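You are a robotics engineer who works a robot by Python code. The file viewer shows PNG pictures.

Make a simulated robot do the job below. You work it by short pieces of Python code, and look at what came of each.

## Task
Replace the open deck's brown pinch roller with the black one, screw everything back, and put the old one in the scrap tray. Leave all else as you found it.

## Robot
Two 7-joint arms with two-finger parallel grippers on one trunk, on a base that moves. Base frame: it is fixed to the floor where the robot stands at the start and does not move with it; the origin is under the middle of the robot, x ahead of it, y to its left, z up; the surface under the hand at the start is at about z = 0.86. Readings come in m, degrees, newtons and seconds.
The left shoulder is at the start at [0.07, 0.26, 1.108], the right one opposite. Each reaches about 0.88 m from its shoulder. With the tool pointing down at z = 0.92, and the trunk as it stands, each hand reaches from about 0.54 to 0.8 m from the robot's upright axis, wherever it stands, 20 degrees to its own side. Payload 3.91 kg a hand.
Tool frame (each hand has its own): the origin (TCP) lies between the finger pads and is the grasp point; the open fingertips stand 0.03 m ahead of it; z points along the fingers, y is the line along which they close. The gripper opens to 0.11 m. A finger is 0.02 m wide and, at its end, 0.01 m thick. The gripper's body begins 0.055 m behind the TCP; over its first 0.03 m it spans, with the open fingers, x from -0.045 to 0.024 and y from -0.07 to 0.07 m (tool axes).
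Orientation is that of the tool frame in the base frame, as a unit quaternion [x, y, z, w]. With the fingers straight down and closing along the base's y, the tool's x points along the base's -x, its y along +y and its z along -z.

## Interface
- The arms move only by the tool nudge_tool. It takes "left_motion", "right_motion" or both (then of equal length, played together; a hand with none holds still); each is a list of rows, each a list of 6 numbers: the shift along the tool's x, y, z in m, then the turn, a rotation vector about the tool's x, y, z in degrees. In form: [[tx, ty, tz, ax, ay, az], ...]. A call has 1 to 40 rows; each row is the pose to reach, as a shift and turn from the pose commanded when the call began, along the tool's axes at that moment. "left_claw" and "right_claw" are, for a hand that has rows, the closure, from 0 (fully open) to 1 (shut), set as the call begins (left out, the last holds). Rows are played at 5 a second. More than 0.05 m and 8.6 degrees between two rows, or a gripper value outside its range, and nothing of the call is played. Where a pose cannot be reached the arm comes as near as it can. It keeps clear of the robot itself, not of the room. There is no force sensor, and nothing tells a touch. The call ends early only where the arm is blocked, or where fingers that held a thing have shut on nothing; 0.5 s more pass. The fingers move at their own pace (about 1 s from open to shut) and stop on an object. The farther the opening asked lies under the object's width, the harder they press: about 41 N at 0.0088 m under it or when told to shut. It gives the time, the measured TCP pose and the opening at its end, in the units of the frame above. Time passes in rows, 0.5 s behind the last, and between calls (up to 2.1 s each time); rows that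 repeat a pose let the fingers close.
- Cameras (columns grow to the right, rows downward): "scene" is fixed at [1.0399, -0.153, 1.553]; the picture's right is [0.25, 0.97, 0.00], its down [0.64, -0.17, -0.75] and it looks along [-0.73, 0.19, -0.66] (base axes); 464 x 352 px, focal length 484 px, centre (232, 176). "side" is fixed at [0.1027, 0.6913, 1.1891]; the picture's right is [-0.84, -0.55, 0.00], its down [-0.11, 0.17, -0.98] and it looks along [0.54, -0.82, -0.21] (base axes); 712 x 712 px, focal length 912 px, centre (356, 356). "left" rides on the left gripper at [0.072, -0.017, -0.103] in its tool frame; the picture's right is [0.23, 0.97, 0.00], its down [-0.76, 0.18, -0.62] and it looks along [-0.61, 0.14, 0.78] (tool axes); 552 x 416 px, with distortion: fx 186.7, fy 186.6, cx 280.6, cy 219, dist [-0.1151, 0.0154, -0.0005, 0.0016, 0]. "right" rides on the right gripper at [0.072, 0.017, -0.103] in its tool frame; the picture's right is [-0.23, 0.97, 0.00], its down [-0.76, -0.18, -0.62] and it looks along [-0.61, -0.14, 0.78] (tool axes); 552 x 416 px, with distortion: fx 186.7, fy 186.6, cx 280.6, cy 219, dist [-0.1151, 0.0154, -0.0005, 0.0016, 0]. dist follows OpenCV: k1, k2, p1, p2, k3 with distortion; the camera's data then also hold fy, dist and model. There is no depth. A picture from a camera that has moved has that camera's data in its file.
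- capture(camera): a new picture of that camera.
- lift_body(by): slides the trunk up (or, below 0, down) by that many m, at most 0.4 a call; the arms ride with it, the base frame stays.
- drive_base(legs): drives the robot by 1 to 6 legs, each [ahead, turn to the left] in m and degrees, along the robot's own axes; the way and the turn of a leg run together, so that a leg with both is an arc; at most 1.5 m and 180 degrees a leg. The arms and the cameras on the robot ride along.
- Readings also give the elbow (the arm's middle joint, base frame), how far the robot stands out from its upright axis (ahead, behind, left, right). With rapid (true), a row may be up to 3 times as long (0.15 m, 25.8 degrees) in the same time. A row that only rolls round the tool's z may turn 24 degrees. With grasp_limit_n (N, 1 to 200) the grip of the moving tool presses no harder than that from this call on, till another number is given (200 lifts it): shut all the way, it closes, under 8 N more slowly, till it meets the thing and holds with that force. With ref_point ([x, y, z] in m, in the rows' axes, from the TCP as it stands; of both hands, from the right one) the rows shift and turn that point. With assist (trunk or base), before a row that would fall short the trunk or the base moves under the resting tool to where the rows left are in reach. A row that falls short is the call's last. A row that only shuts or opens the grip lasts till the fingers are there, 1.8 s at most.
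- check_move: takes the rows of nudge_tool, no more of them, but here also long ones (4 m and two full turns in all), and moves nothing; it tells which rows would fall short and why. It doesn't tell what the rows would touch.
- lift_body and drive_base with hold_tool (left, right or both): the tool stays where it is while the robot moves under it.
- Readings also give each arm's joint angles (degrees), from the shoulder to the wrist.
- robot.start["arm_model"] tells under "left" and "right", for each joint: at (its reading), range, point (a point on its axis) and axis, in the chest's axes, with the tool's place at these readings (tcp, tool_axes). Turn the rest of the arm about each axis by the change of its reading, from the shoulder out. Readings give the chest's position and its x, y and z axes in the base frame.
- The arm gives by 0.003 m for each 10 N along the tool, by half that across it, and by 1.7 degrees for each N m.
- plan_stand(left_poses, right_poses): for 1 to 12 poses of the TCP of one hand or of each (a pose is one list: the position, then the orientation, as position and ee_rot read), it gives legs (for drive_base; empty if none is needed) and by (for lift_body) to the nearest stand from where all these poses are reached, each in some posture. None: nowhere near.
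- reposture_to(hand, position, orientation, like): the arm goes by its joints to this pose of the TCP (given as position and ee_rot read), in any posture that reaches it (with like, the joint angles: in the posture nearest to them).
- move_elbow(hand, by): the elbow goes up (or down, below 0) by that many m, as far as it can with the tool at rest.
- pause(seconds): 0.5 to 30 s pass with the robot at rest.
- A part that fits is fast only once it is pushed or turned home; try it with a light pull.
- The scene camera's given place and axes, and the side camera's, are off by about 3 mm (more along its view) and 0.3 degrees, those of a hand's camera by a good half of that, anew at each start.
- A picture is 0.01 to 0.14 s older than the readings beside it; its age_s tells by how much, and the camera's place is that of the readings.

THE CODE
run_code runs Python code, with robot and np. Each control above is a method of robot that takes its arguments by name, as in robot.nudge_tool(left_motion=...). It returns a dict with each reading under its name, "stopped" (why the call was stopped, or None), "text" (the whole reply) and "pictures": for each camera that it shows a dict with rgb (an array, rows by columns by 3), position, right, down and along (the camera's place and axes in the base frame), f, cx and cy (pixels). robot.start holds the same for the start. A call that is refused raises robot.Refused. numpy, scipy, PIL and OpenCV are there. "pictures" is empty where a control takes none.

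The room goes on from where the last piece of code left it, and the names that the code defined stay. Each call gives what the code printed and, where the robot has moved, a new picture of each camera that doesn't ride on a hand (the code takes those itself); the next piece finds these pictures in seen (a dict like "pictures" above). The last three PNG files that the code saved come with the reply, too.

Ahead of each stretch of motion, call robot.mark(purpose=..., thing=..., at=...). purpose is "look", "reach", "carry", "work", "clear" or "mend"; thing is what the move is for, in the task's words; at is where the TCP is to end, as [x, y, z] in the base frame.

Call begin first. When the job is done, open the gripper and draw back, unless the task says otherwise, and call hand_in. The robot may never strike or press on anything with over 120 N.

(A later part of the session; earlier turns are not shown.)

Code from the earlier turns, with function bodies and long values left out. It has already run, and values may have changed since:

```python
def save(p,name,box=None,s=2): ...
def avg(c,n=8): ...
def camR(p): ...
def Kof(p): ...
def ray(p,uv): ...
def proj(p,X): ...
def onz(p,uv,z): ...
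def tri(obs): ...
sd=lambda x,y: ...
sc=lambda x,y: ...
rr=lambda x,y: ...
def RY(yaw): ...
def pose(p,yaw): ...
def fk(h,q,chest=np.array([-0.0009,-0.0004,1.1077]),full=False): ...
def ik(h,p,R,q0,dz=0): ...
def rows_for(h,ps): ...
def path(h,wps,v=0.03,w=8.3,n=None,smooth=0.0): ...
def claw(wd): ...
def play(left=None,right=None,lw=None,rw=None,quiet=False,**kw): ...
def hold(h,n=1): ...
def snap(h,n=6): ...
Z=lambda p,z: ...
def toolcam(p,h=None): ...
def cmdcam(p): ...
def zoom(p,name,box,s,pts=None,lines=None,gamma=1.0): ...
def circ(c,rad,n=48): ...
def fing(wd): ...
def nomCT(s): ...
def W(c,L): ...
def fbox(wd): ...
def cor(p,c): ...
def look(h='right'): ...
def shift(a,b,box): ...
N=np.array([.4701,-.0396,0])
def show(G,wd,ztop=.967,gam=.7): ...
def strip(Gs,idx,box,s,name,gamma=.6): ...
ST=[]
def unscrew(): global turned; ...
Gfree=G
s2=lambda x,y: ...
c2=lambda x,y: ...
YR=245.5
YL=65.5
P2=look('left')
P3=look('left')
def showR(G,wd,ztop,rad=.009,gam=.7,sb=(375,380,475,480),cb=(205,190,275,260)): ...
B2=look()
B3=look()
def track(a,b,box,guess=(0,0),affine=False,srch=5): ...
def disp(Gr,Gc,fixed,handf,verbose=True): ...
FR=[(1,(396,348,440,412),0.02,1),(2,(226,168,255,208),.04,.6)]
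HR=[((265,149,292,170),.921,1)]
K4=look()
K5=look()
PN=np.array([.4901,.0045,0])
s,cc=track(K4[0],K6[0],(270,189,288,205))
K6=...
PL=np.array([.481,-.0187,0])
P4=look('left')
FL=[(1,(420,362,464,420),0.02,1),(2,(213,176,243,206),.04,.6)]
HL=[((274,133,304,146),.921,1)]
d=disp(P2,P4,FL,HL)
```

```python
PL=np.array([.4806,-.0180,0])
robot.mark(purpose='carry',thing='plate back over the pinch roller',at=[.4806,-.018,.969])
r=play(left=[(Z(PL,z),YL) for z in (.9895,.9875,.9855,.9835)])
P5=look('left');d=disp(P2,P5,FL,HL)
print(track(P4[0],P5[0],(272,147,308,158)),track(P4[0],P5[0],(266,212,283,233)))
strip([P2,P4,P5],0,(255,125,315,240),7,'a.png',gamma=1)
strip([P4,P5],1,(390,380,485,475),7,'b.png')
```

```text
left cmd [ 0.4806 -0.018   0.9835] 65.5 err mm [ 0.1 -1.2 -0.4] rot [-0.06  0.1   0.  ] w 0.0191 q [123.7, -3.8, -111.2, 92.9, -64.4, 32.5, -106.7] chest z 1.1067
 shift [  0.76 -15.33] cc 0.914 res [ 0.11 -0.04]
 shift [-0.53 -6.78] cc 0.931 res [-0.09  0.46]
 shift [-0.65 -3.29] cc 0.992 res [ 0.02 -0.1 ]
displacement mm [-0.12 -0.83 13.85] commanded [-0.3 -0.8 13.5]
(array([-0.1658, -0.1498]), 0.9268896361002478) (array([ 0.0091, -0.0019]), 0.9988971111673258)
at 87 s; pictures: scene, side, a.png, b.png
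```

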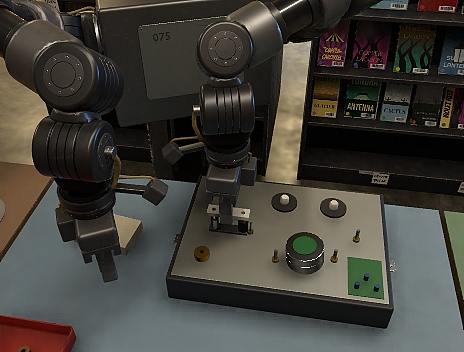

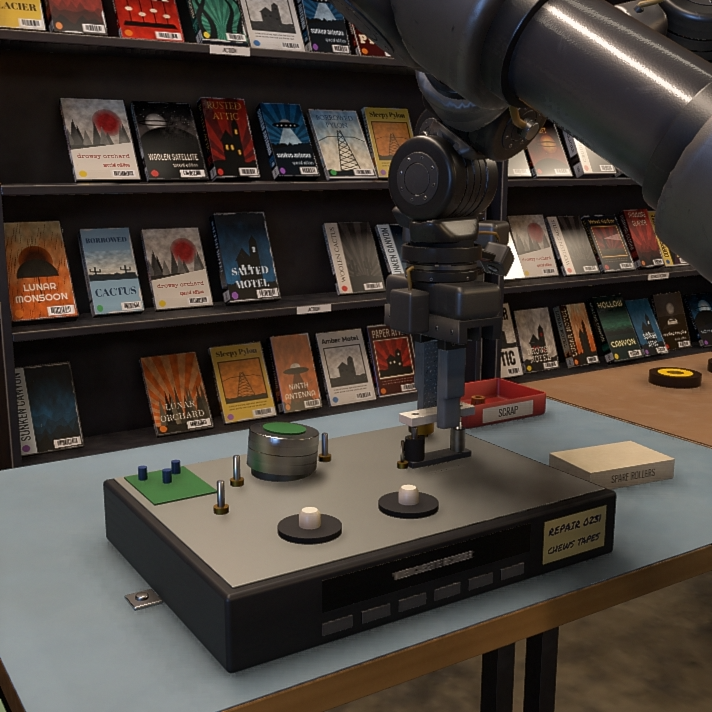

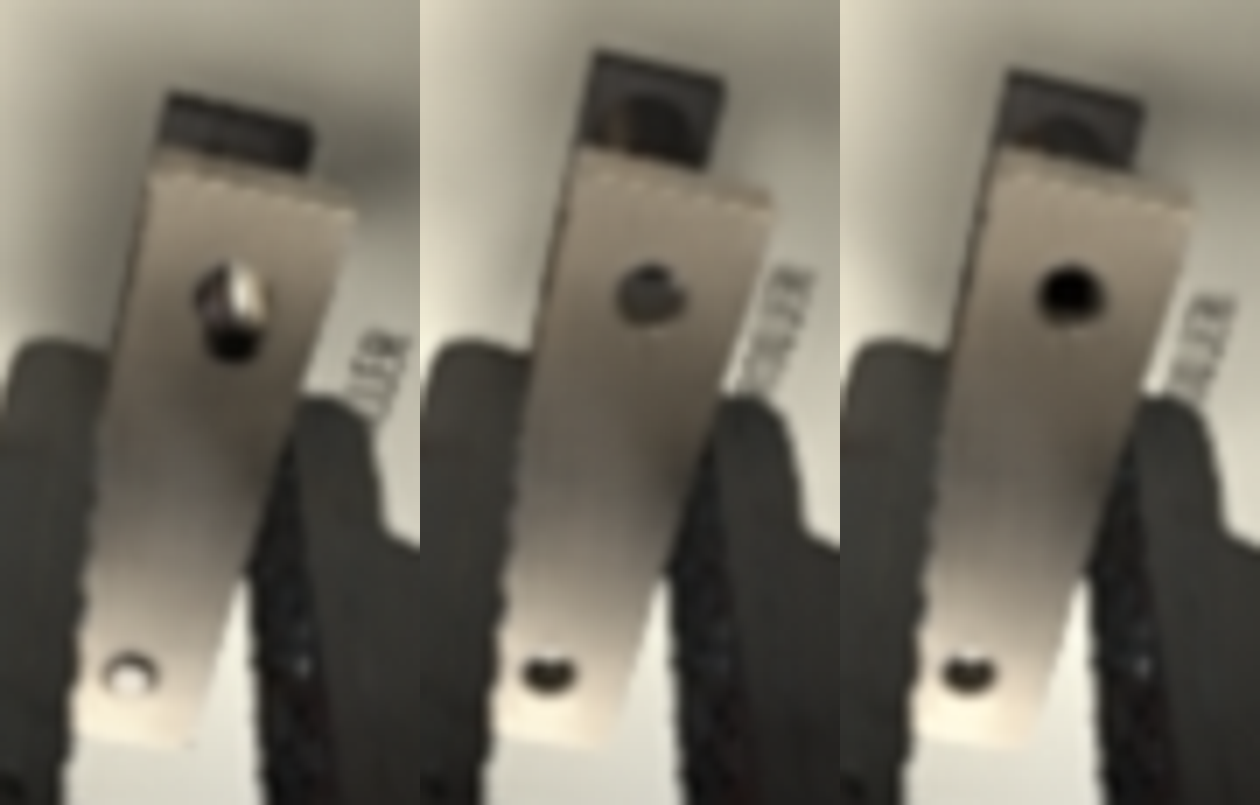

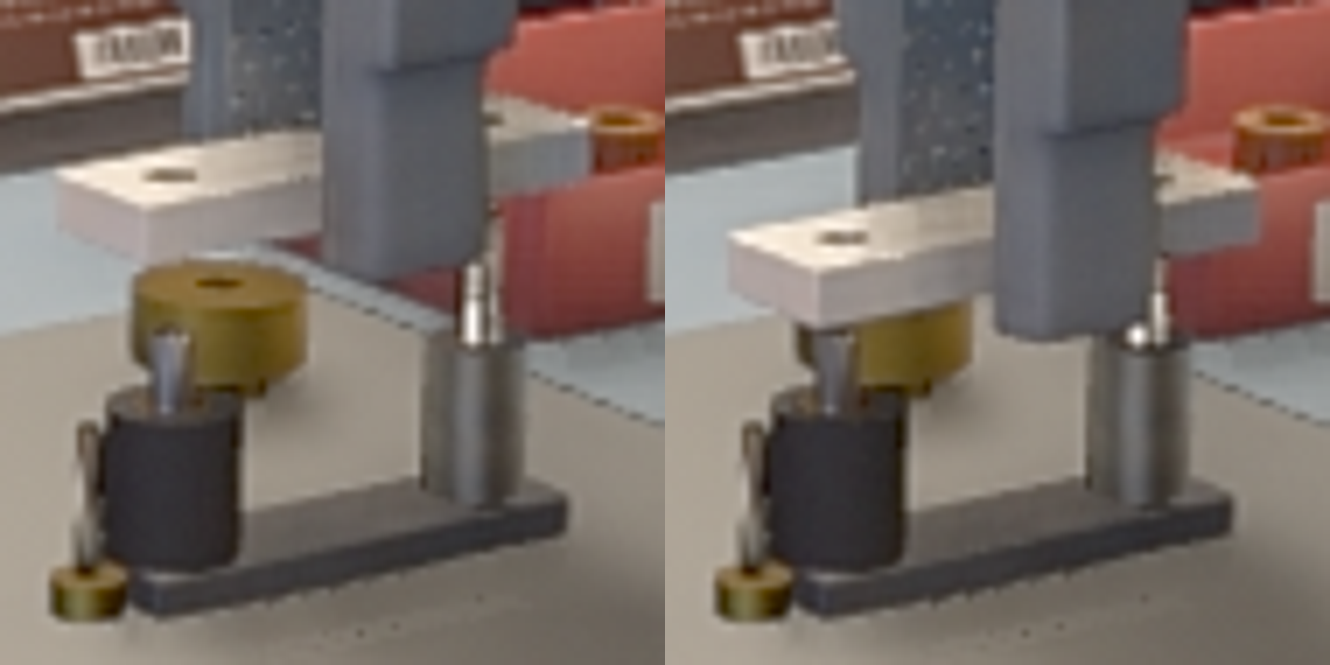

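```python
PL=np.array([.4808,-.0176,0])
r=play(left=[(Z(PL,z),YL) for z in (.9805,.978,.9757,.9735)])
P6=look('left');d=disp(P2,P6,FL,HL)
s,cc=track(P2[1],P6[1],(397,424,434,438),(0,-4));print(s,cc)
if d[2]<0.005 and s[1]>-5.6:
    r=play(left=[(Z(PL,z),YL) for z in (.971,.9685)])
    P6=look('left');d=disp(P2,P6,FL,HL);print(track(P2[1],P6[1],(397,424,434,438)))
strip([P2,P6],0,(255,125,315,240),7,'a.png',gamma=1)
strip([P2,P6],1,(390,380,485,475),7,'b.png')
```

```text
left cmd [ 0.4808 -0.0176  0.9735] 65.5 err mm [ 1.3 -0.5 -0.1] rot [0.03 0.16 0.  ] w 0.0191 q [122.7, -3.9, -111.6, 93.2, -64.0, 31.3, -106.4] chest z 1.1067
 shift [ 0.11 -4.48] cc 0.894 res [-0.04 -0.04]
 shift [-0.37 -1.83] cc 0.953 res [0.08 0.19]
 shift [ 0.31 -0.81] cc 0.997 res [-0.06  0.03]
displacement mm [ 0.28 -0.5   3.98] commanded [-0.1 -0.4  3.5]
[ 0.1875 -4.3102] 0.936452536156308
left cmd [ 0.4808 -0.0176  0.9685] 65.5 err mm [ 0.7 -0.1  1.3] rot [-0.1  -0.06  0.16] w 0.0191 q [122.2, -3.9, -111.7, 93.3, -63.8, 30.6, -106.2] chest z 1.1071
 shift [-0.01 -0.06] cc 0.952 res [ 0.03 -0.01]
 shift [-0.36  0.15] cc 0.962 res [0.09 0.03]
 shift [0.39 0.59] cc 0.997 res [ 0.01 -0.  ]
displacement mm [ 0.24 -0.49 -0.08] commanded [-0.1 -0.4 -1.5]
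(array([-0.0644, -0.1847]), 0.9922287331869276)
at 89 s; pictures: scene, side, a.png, b.png
```

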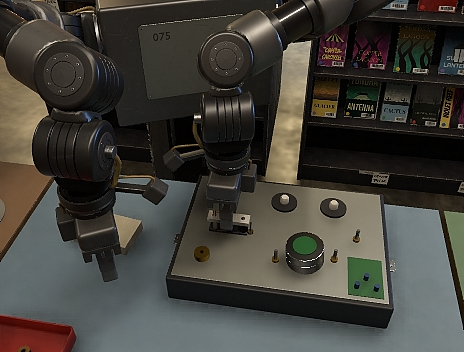

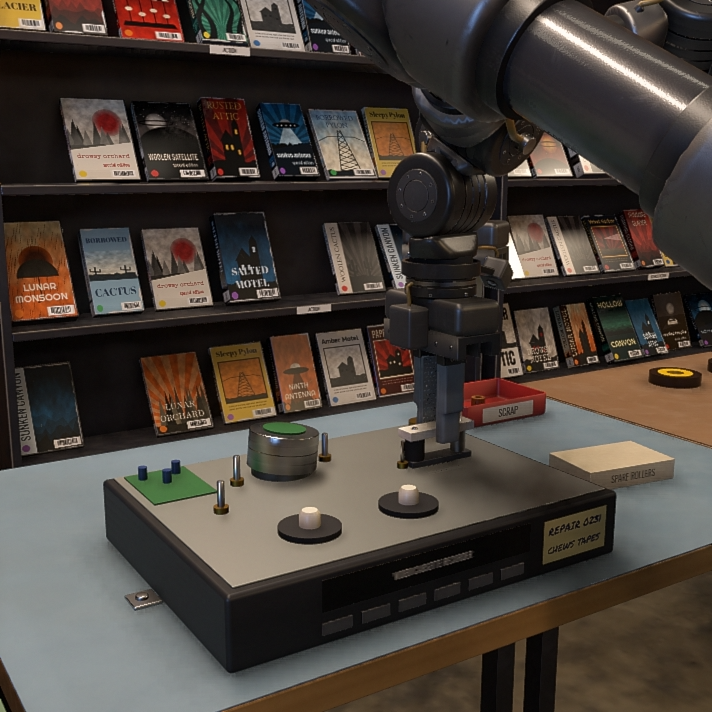

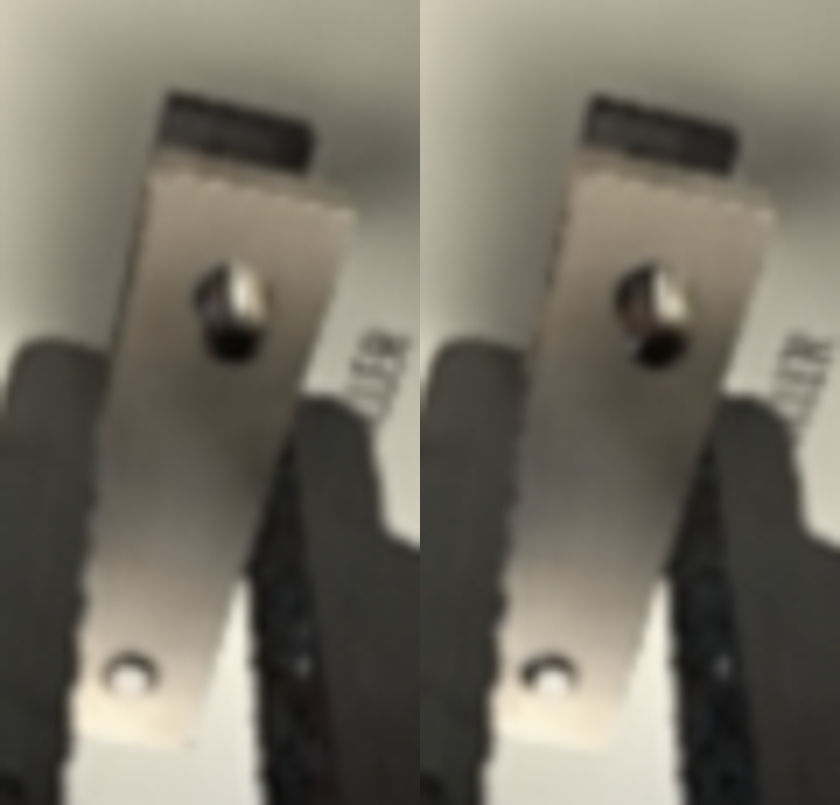

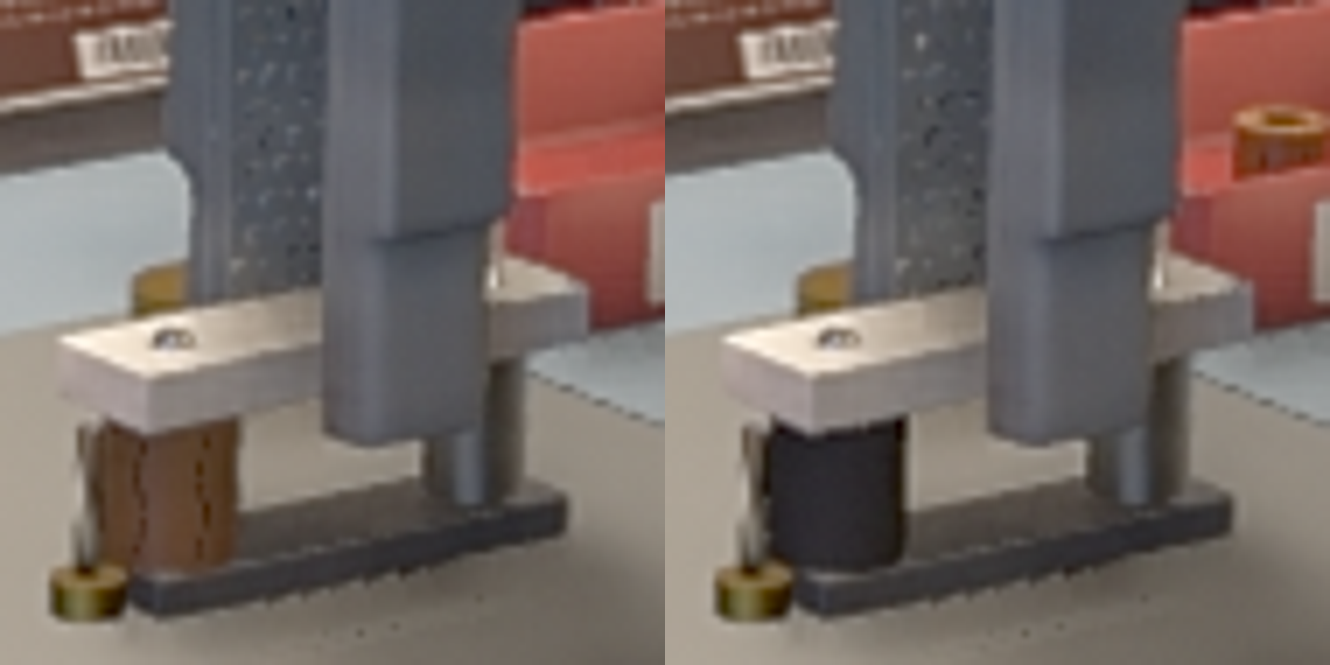

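```python
robot.mark(purpose='clear',thing='plate over the pinch roller',at=[.48,.23,1.09])
r=play(left=hold('left')+path('left',[(Z(PL,.995),YL,.012),([.481,-.005,1.025],YL,.022),([.48,.23,1.09],YL)],v=.035),lw=0.045)
robot.mark(purpose='reach',thing='thumb nut',at=[.529,-.076,.975])
NP2=np.array([.529,-.076,0])
r=play(right=path('right',[([.533,-.09,1.0],322),(Z(NP2,.975),330,.014)],v=.03),rw=0.040)
M0=look();showR(M0,.04,.9325,rad=.0125,cb=(175,205,260,280))
```

```text
left cmd [0.48 0.23 1.09] 65.5 err mm [-0.5 -2.2 -3.4] rot [-0.41  0.01  0.  ] w 0.045 q [139.8, 27.7, -119.5, 106.8, -74.1, 40.2, -131.1] chest z 1.1086
right cmd [ 0.529 -0.076  0.975] 330.0 err mm [-1.2  2.  -1.6] rot [-0.25 -0.05  0.09] w 0.0395 q [126.1, 4.8, -123.8, 94.9, -57.0, 33.4, -151.0] chest z 1.1085
at 95 s; pictures: scene, side, a.png, b.png, c.png
```

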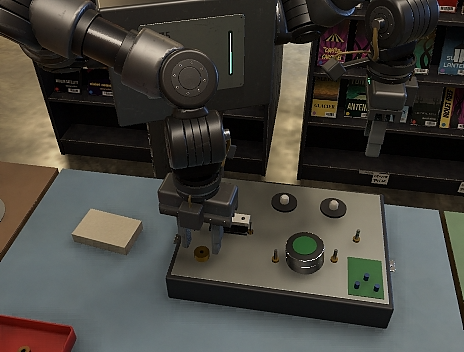

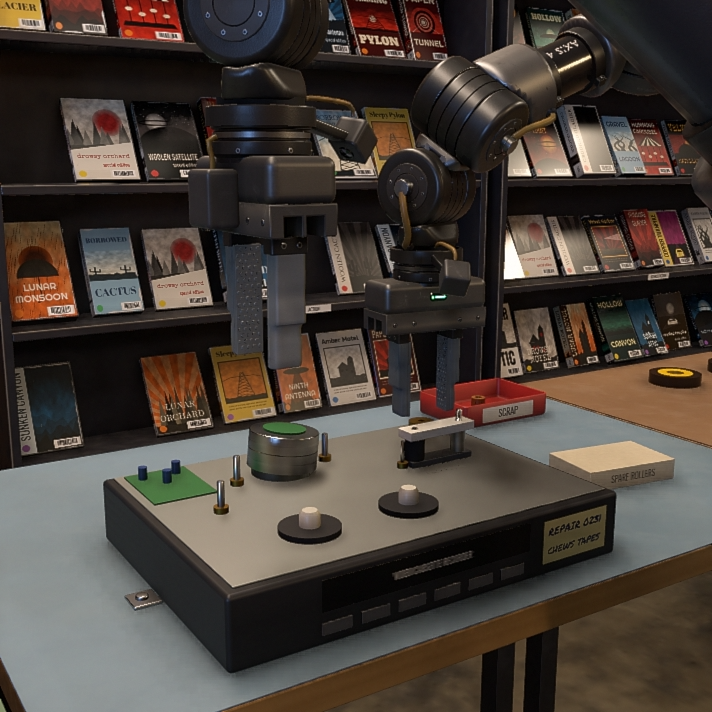

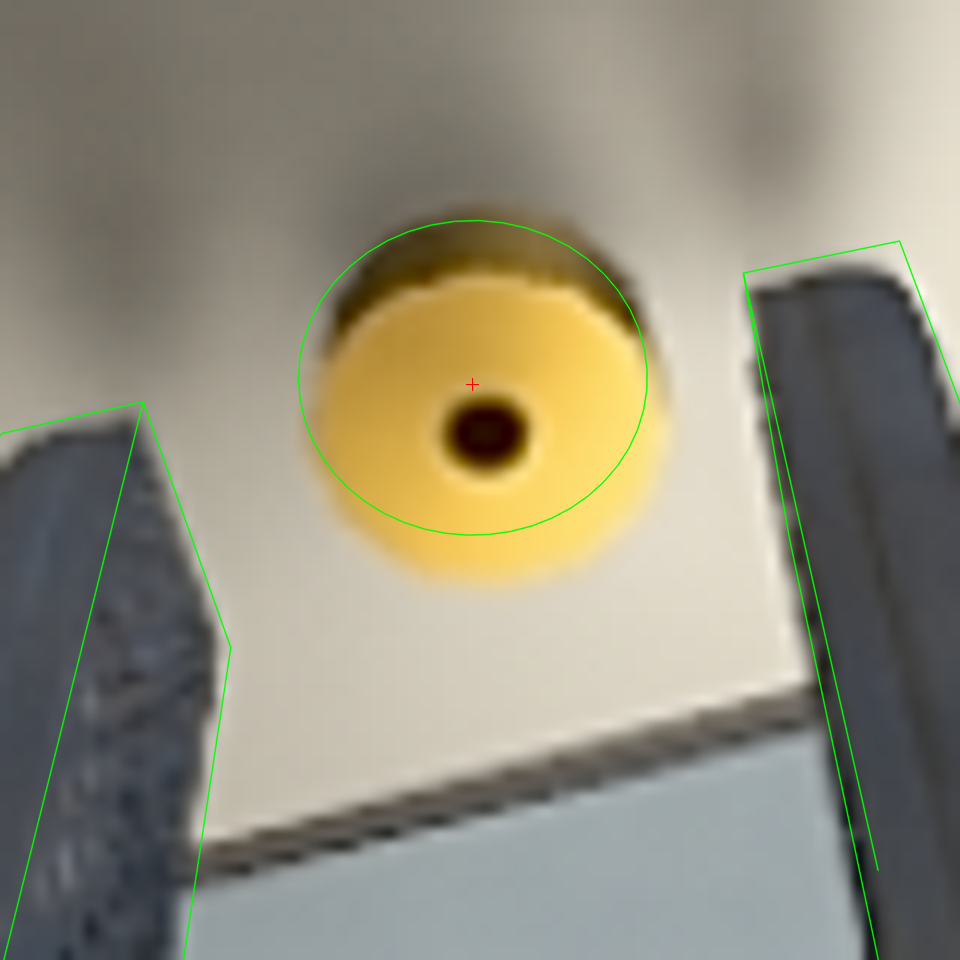

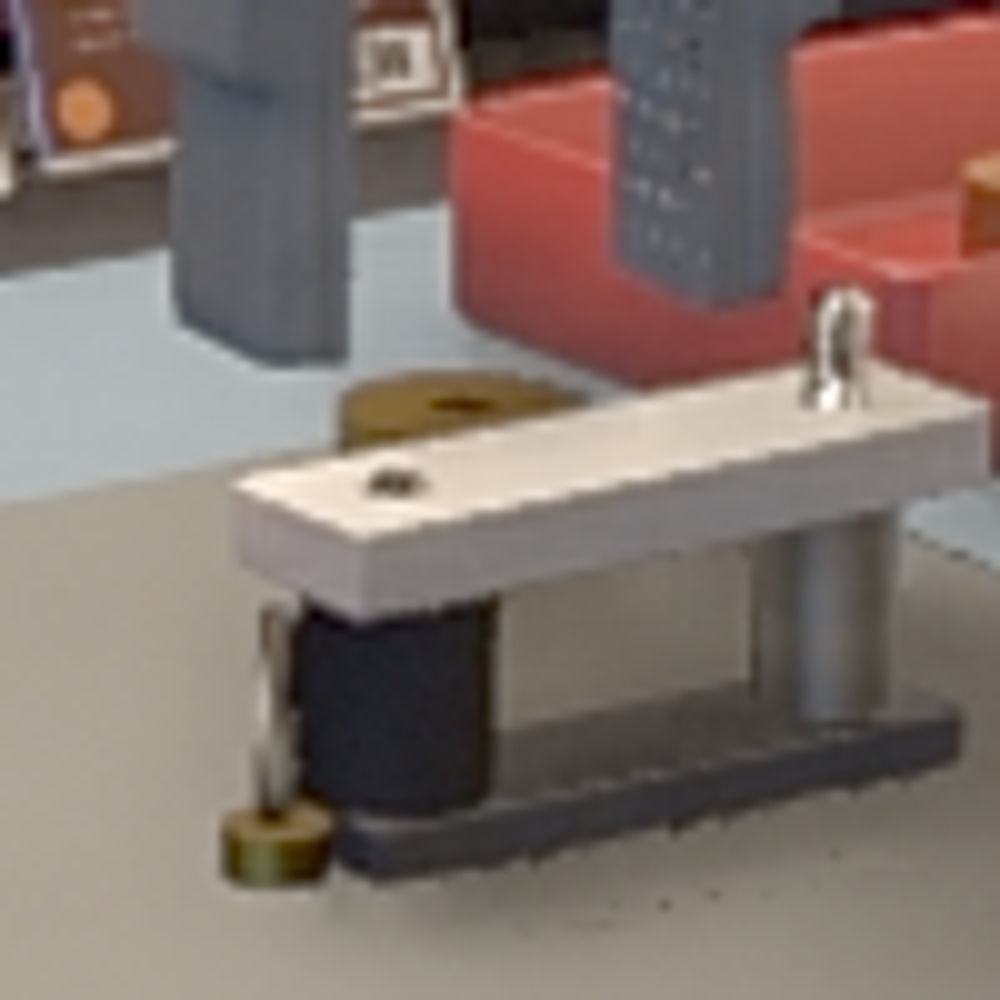

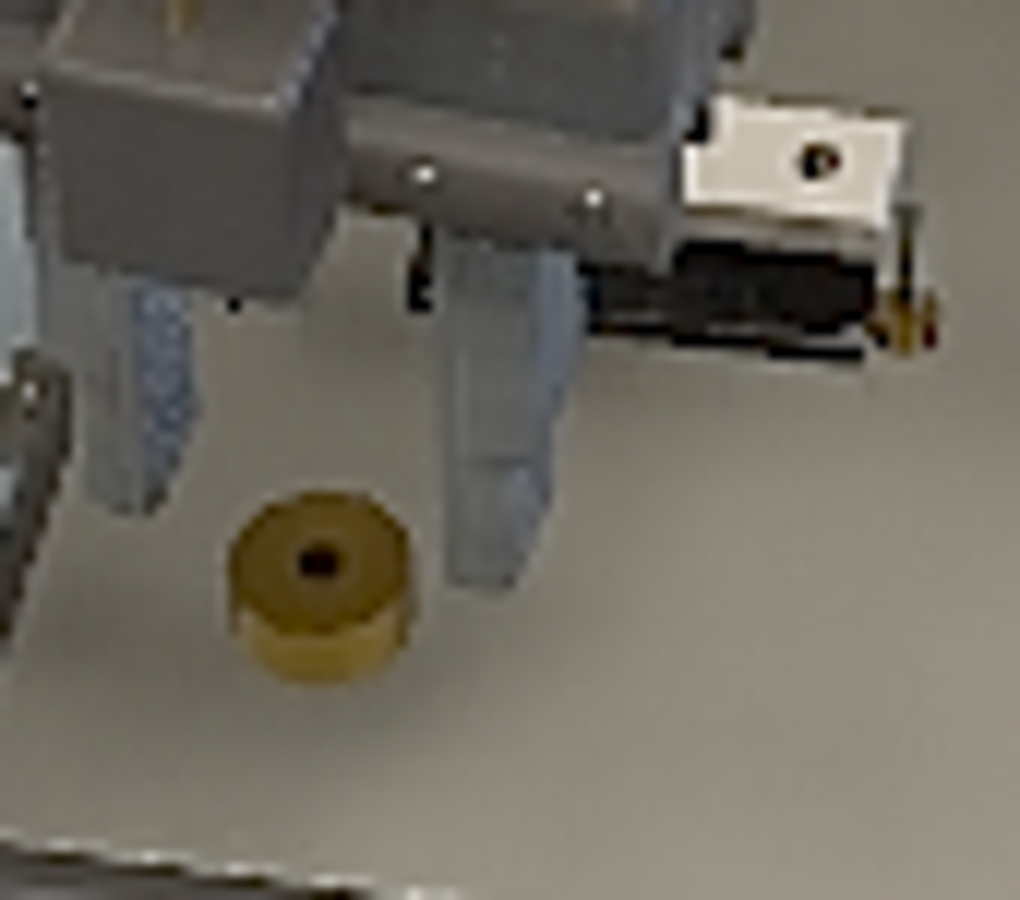

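```python
NP2=np.array([.5303,-.0763,0])
robot.mark(purpose='reach',thing='thumb nut',at=[.5303,-.0763,.9495])
r=play(right=path('right',[(Z(NP2,.9495),330)],v=.009),rw=0.034)
M1=look();showR(M1,.034,.9325,rad=.0125,cb=(175,205,260,280))
print(track(Gfree[0],M1[0],(270,191,288,207)))
```

```text
right cmd [ 0.5303 -0.0763  0.9495] 330.0 err mm [-0.3  0.6 -0.9] rot [-0.3   0.2   0.09] w 0.0347 q [123.4, 4.6, -124.6, 95.1, -56.0, 30.6, -150.6] chest z 1.1085
(array([-3.1483,  2.0078]), 0.36022416078307007)
at 96 s; pictures: scene, side, a.png, b.png, c.png
```

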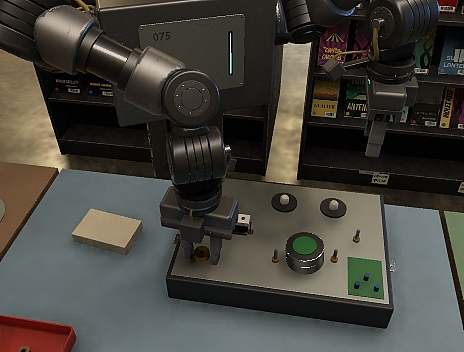

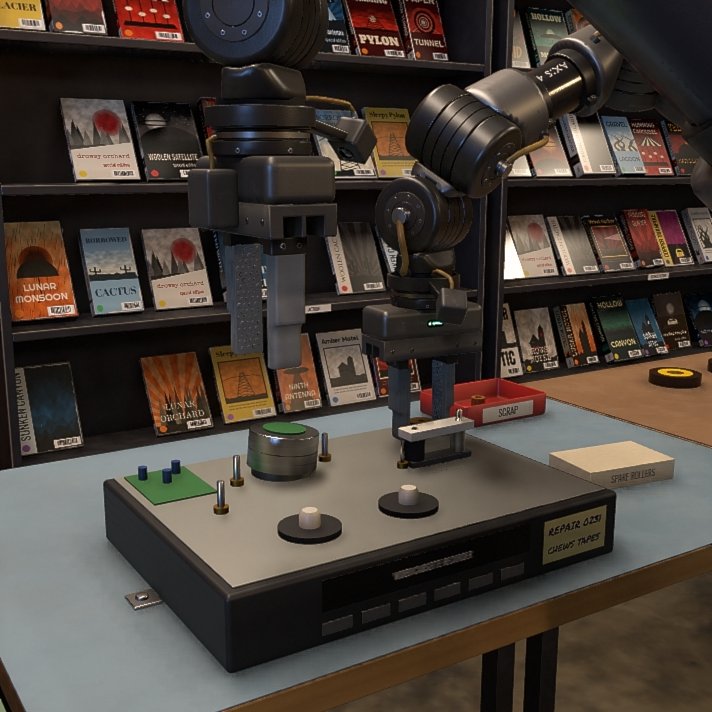

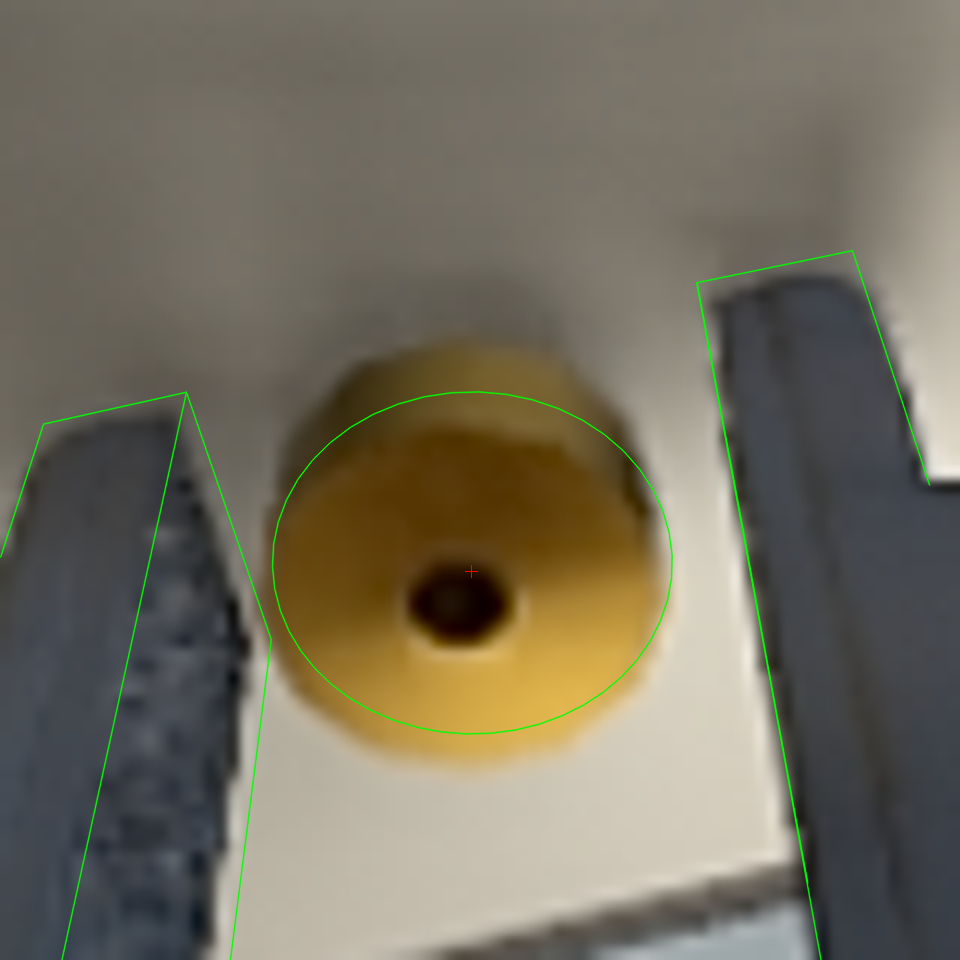

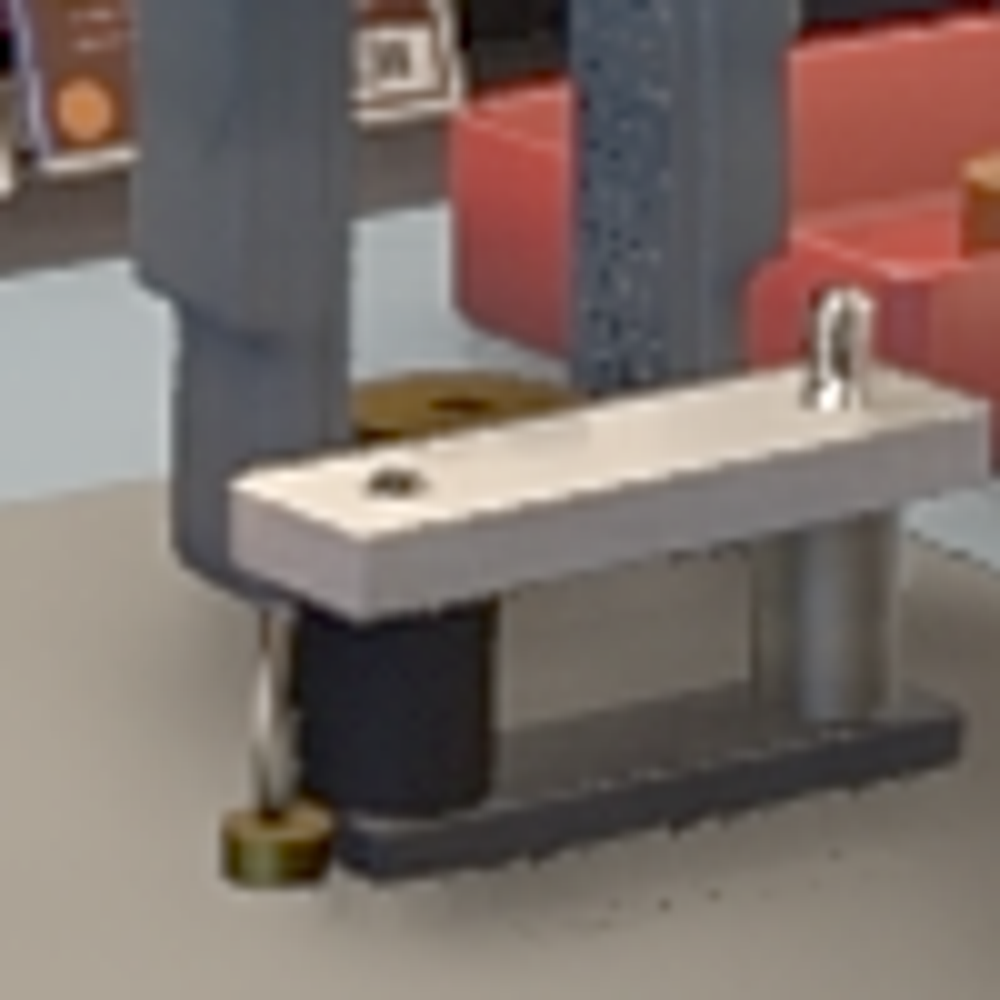

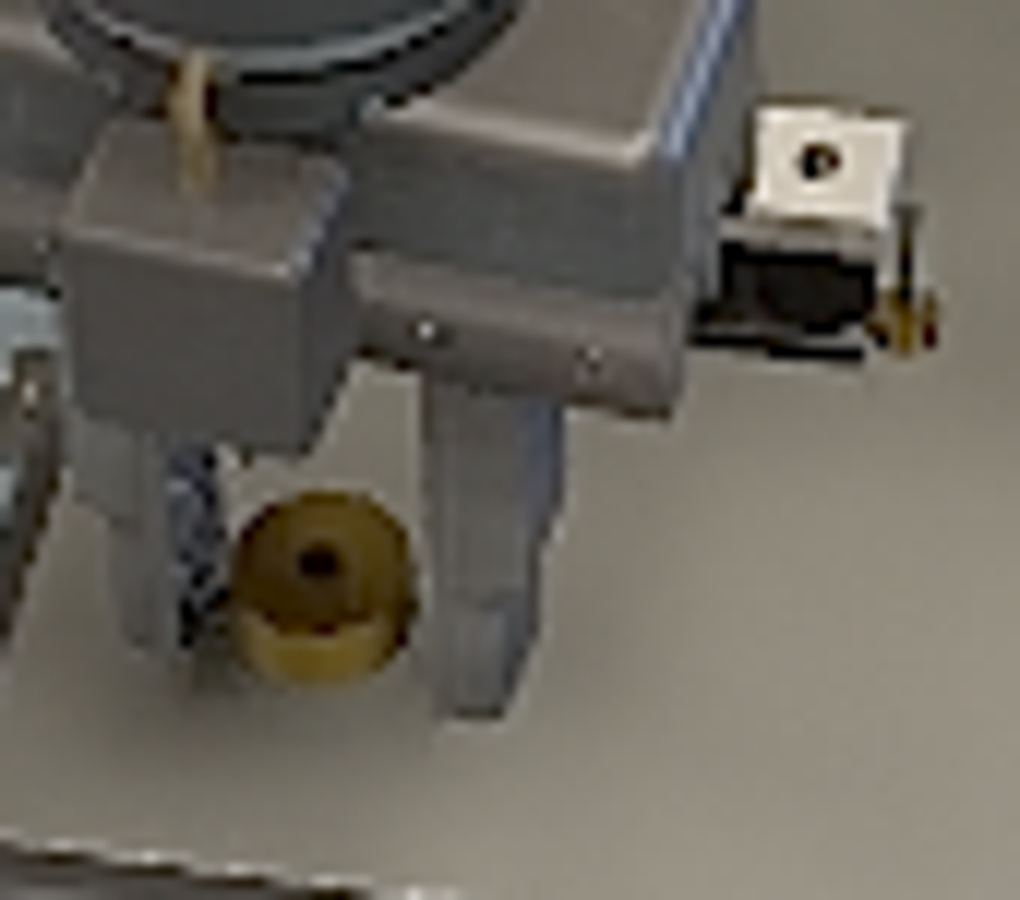

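```python
NP2=np.array([.5302,-.0768,0])
r=play(right=[(Z(NP2,.950),330)]*2,rw=0.0,grasp_limit_n=30)
M2=look()
robot.mark(purpose='carry',thing='thumb nut onto its stud',at=[.4701,-.0396,.998])
r=play(right=path('right',[([.529,-.076,.975],332,.014),([.51,-.064,1.012],345),([.476,-.043,1.016],360,.022),(Z(N,1.008),360,.01),(Z(N,.998),360,.005)],v=.025))
M3=look()
def hole(p,c=(279,199),rad=6):
    g=p['rgb'][...,0];y,x=np.mgrid[:g.shape[0],:g.shape[1]];c=np.array(c,float)
    for i in range(4):
        rr_=np.hypot(x+.5-c[0],y+.5-c[1]);ring=(rr_>rad)&(rr_<rad+2.5)
        Am=np.c_[np.ones(ring.sum()),x[ring],y[ring]];co=np.linalg.lstsq(Am,g[ring],rcond=None)[0];bg=co[0]+co[1]*x+co[2]*y
        w=np.clip((.85-g/np.maximum(bg,1))/.35,0,1)*(rr_<=rad);c=np.array([((x+.5)*w).sum(),((y+.5)*w).sum()])/w.sum()
    return c.round(2)
print([hole(g[0]) for g in (ST[0][1],ST[1][1],ST[2][1],Gfree,M2,M3)])
FN=[(1,(432,345,480,400),0.02,1),(2,(190,168,236,200),.05,.6)]
HN=[((265,153,300,167),.921,1)]
for ref in (ST[0][1],Gfree): d=disp(ref,M3,FN,HN)
strip([Gfree,M3],0,(250,140,320,225),9,'a.png',gamma=.7)
strip([Gfree,M3],1,(425,365,490,445),10,'b.png')
strip([Gfree,M3],2,(195,180,235,235),15,'c.png')
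```

```text
right cmd [ 0.5302 -0.0768  0.95  ] 330.0 err mm [ 0.1  0.3 -0.4] rot [-0.08  0.14 -0.02] w 0.0232 q [123.5, 4.7, -124.6, 95.0, -56.1, 30.7, -150.8] chest z 1.1085
right cmd [ 0.4701 -0.0396  0.998 ] 360.0 err mm [ 0.5  0.6 -0.7] rot [0.   0.11 0.  ] w 0.0232 q [131.8, 2.7, -119.9, 104.0, -53.2, 34.3, -168.5] chest z 1.1085
[array([279.02, 199.  ]), array([279.18, 199.56]), array([278.75, 198.55]), array([279.09, 199.25]), array([278.97, 198.47]), array([279.09, 199.23])]
 shift [ 0.81 -0.46] cc 0.88 res [-1.66 -1.65]
 shift [ 0.09 -5.95] cc 0.715 res [0.73 4.87]
 shift [-2.48 -3.16] cc 0.953 res [1.   2.42]
displacement mm [0.22 1.35 2.18] commanded [ 0.    0.   11.16]
 shift [ 0.26 -0.51] cc 0.878 res [-0.59 -0.87]
 shift [ 0.45 -3.54] cc 0.832 res [-0.29  3.  ]
 shift [-0.51 -1.78] cc 0.966 res [0.18 1.12]
displacement mm [0.24 0.25 1.29] commanded [0.   0.   8.41]
at 99 s; pictures: scene, side, a.png, b.png, c.png
```

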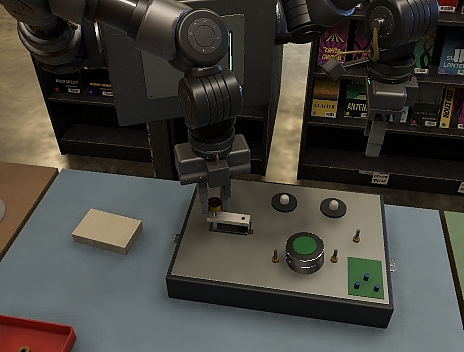

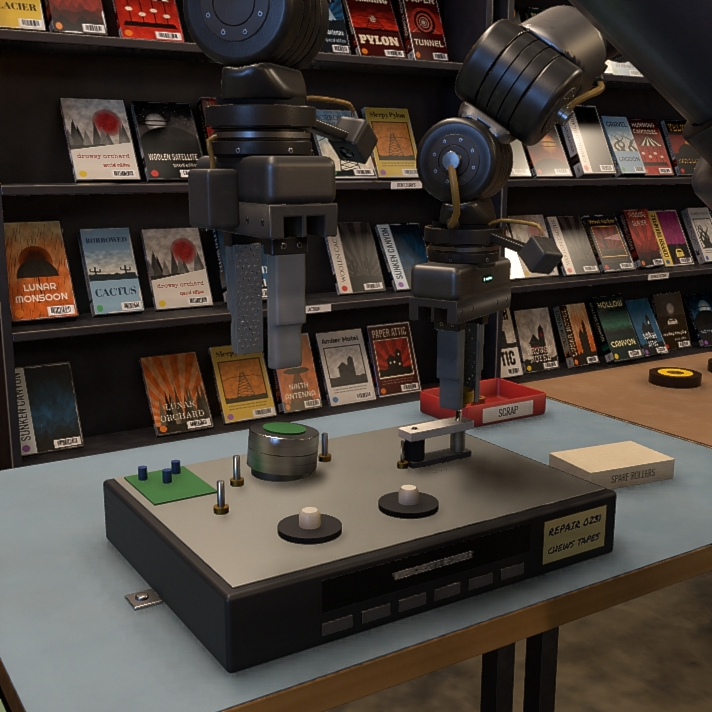

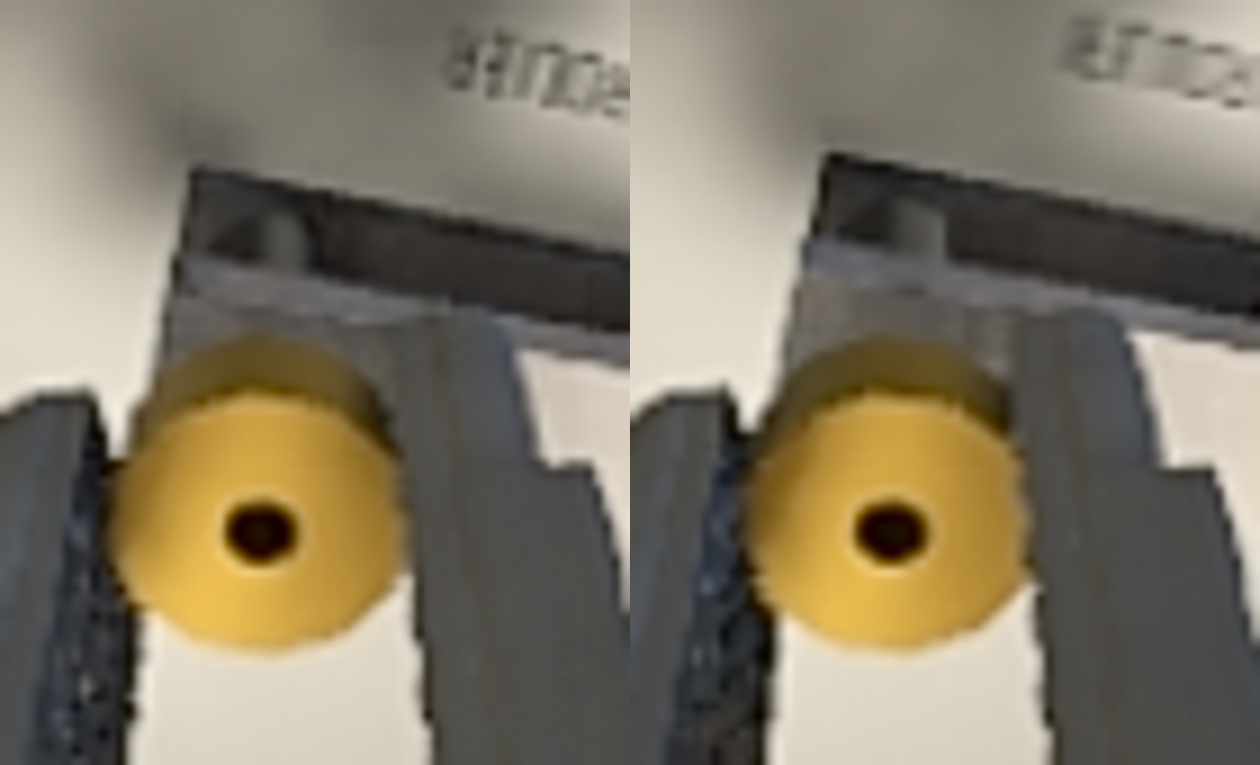

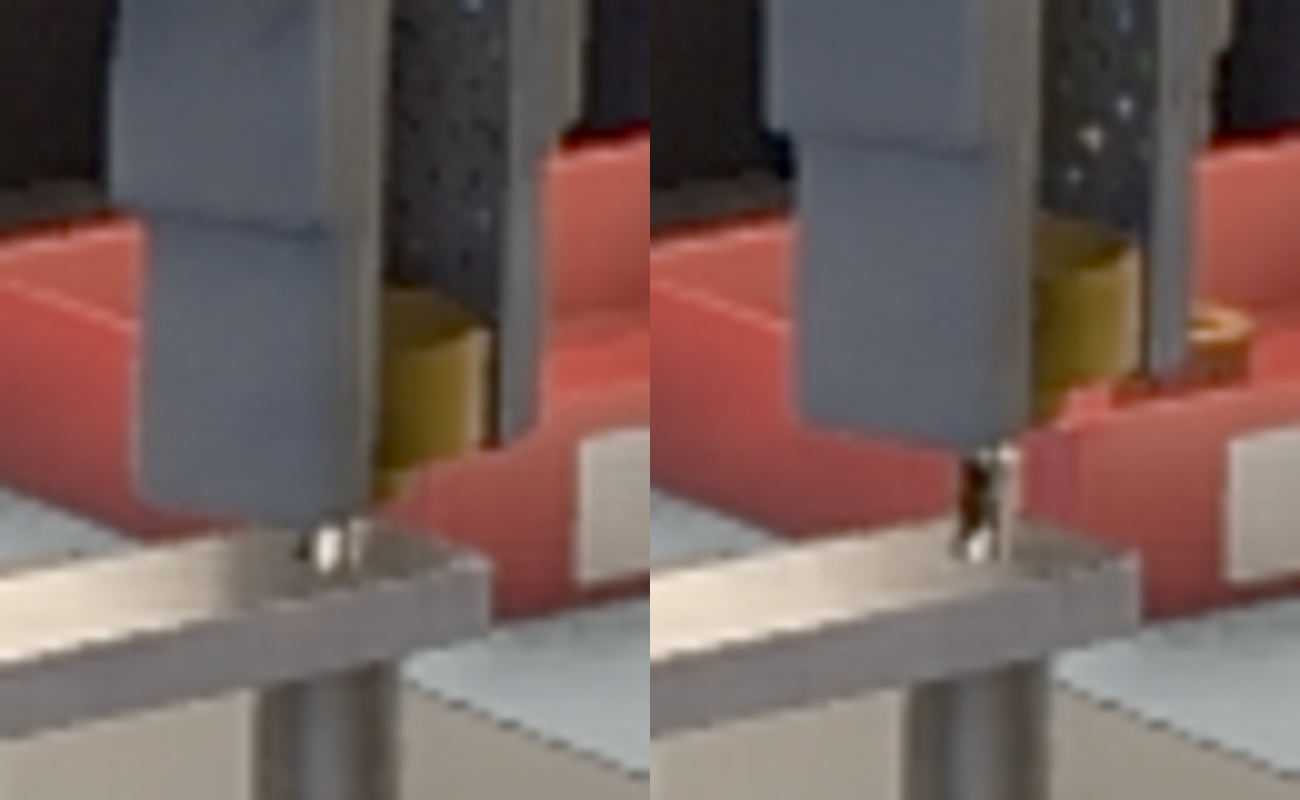

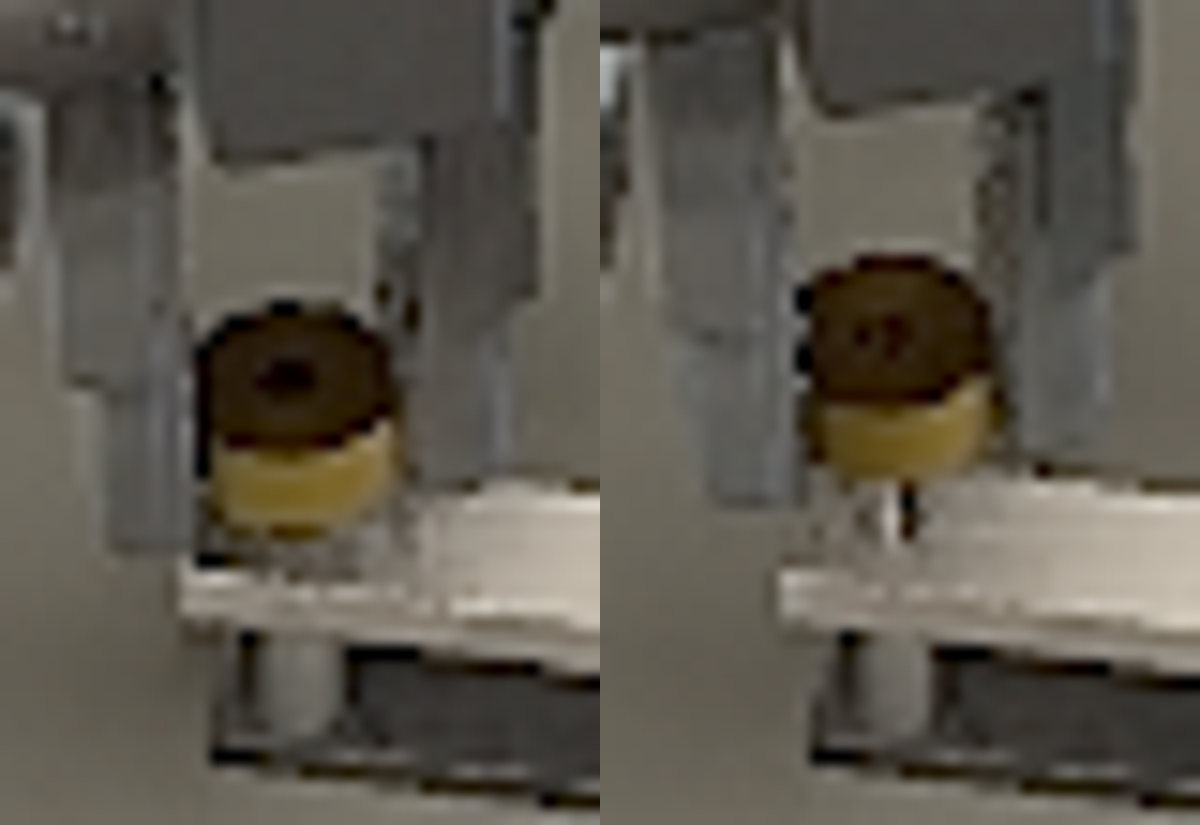

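```python
FN=[(1,(420,280,495,332),0.07,1),(2,(186,160,236,188),.07,.6)]
HN=[((267,153,285,165),.921,1),((298,141,322,156),.916,.7)]
for ref in (ST[0][1],ST[1][1],ST[2][1],Gfree): d=disp(ref,M3,FN,HN)
```

```text
shift [  0.7  -13.72] cc 0.964 res [-0.46  0.13]
 shift [-0.22 -6.18] cc 0.879 res [ 1.16 -0.59]
 shift [-3.04 -2.92] cc 0.93 res [ 1.38 -0.14]
 shift [-2.13 -3.16] cc 0.926 res [-1.56  0.7 ]
displacement mm [-1.    2.14 12.47] commanded [ 0.    0.   11.16]
 shift [  0.42 -12.39] cc 0.957 res [-0.61  0.05]
 shift [-0.   -5.52] cc 0.887 res [ 0.78 -0.36]
 shift [-2.87 -3.5 ] cc 0.936 res [1.46 0.18]
 shift [-1.49 -3.19] cc 0.913 res [-1.71  0.4 ]
displacement mm [-0.38  1.71 11.26] commanded [ 0.    0.   10.25]
 shift [  1.38 -12.25] cc 0.965 res [-0.67  0.1 ]
 shift [ 0.14 -5.85] cc 0.915 res [ 0.89 -0.61]
 shift [-3.37 -2.07] cc 0.908 res [1.61 0.09]
 shift [-1.8  -2.01] cc 0.917 res [-1.86  0.59]
displacement mm [-1.61  2.37 11.27] commanded [0.   0.   9.33]
 shift [ 0.06 -8.26] cc 0.956 res [0.11 0.18]
 shift [ 0.19 -3.76] cc 0.887 res [ 0.25 -0.19]
 shift [-1.5  -1.93] cc 0.959 res [ 0.69 -0.02]
 shift [-0.62 -1.19] cc 0.92 res [-1.4 -0.4]
displacement mm [-0.52  1.07  7.39] commanded [0.   0.   8.41]
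at 99 s; pictures: none, as the robot has not moved
```

```python
N=np.array([.4703,-.0398,0])
robot.mark(purpose='carry',thing='thumb nut onto its stud',at=[.4703,-.0398,.9865])
r=play(right=[(Z(N,z),360) for z in (.996,.994,.992,.990)])
M4=look()
s,cc=track(Gfree[1],M4[1],(420,280,495,332));print(s,cc,hole(M4[0]))
if s[1]>-1.2:
    r=play(right=[(Z(N,z),360) for z in (.988,.9862)])
    M4=look();print(track(Gfree[1],M4[1],(420,280,495,332),(0,3)),hole(M4[0]))
strip([Gfree,M4],0,(250,140,320,225),9,'a.png',gamma=.7)
strip([ST[2][1],M4],1,(425,365,490,445),10,'b.png')
strip([ST[2][1],M4],2,(195,180,235,235),15,'c.png')
```

```text
right cmd [ 0.4703 -0.0398  0.99  ] 360.0 err mm [ 0.3 -0.4  1. ] rot [0.   0.11 0.  ] w 0.0232 q [130.9, 2.7, -120.1, 104.4, -52.9, 33.1, -168.2] chest z 1.1085
[-0.1733  0.8099] 0.958739483201734 [279.08 199.23]
right cmd [ 0.4703 -0.0398  0.9862] 360.0 err mm [0.5 0.6 2.1] rot [-0.   -0.   -0.11] w 0.0232 q [130.8, 2.6, -120.1, 104.4, -52.9, 32.9, -168.1] chest z 1.1086
(array([-0.4146,  2.4987]), 0.9506268422905183) [279.12 199.1 ]
at 101 s; pictures: scene, side, a.png, b.png, c.png
```

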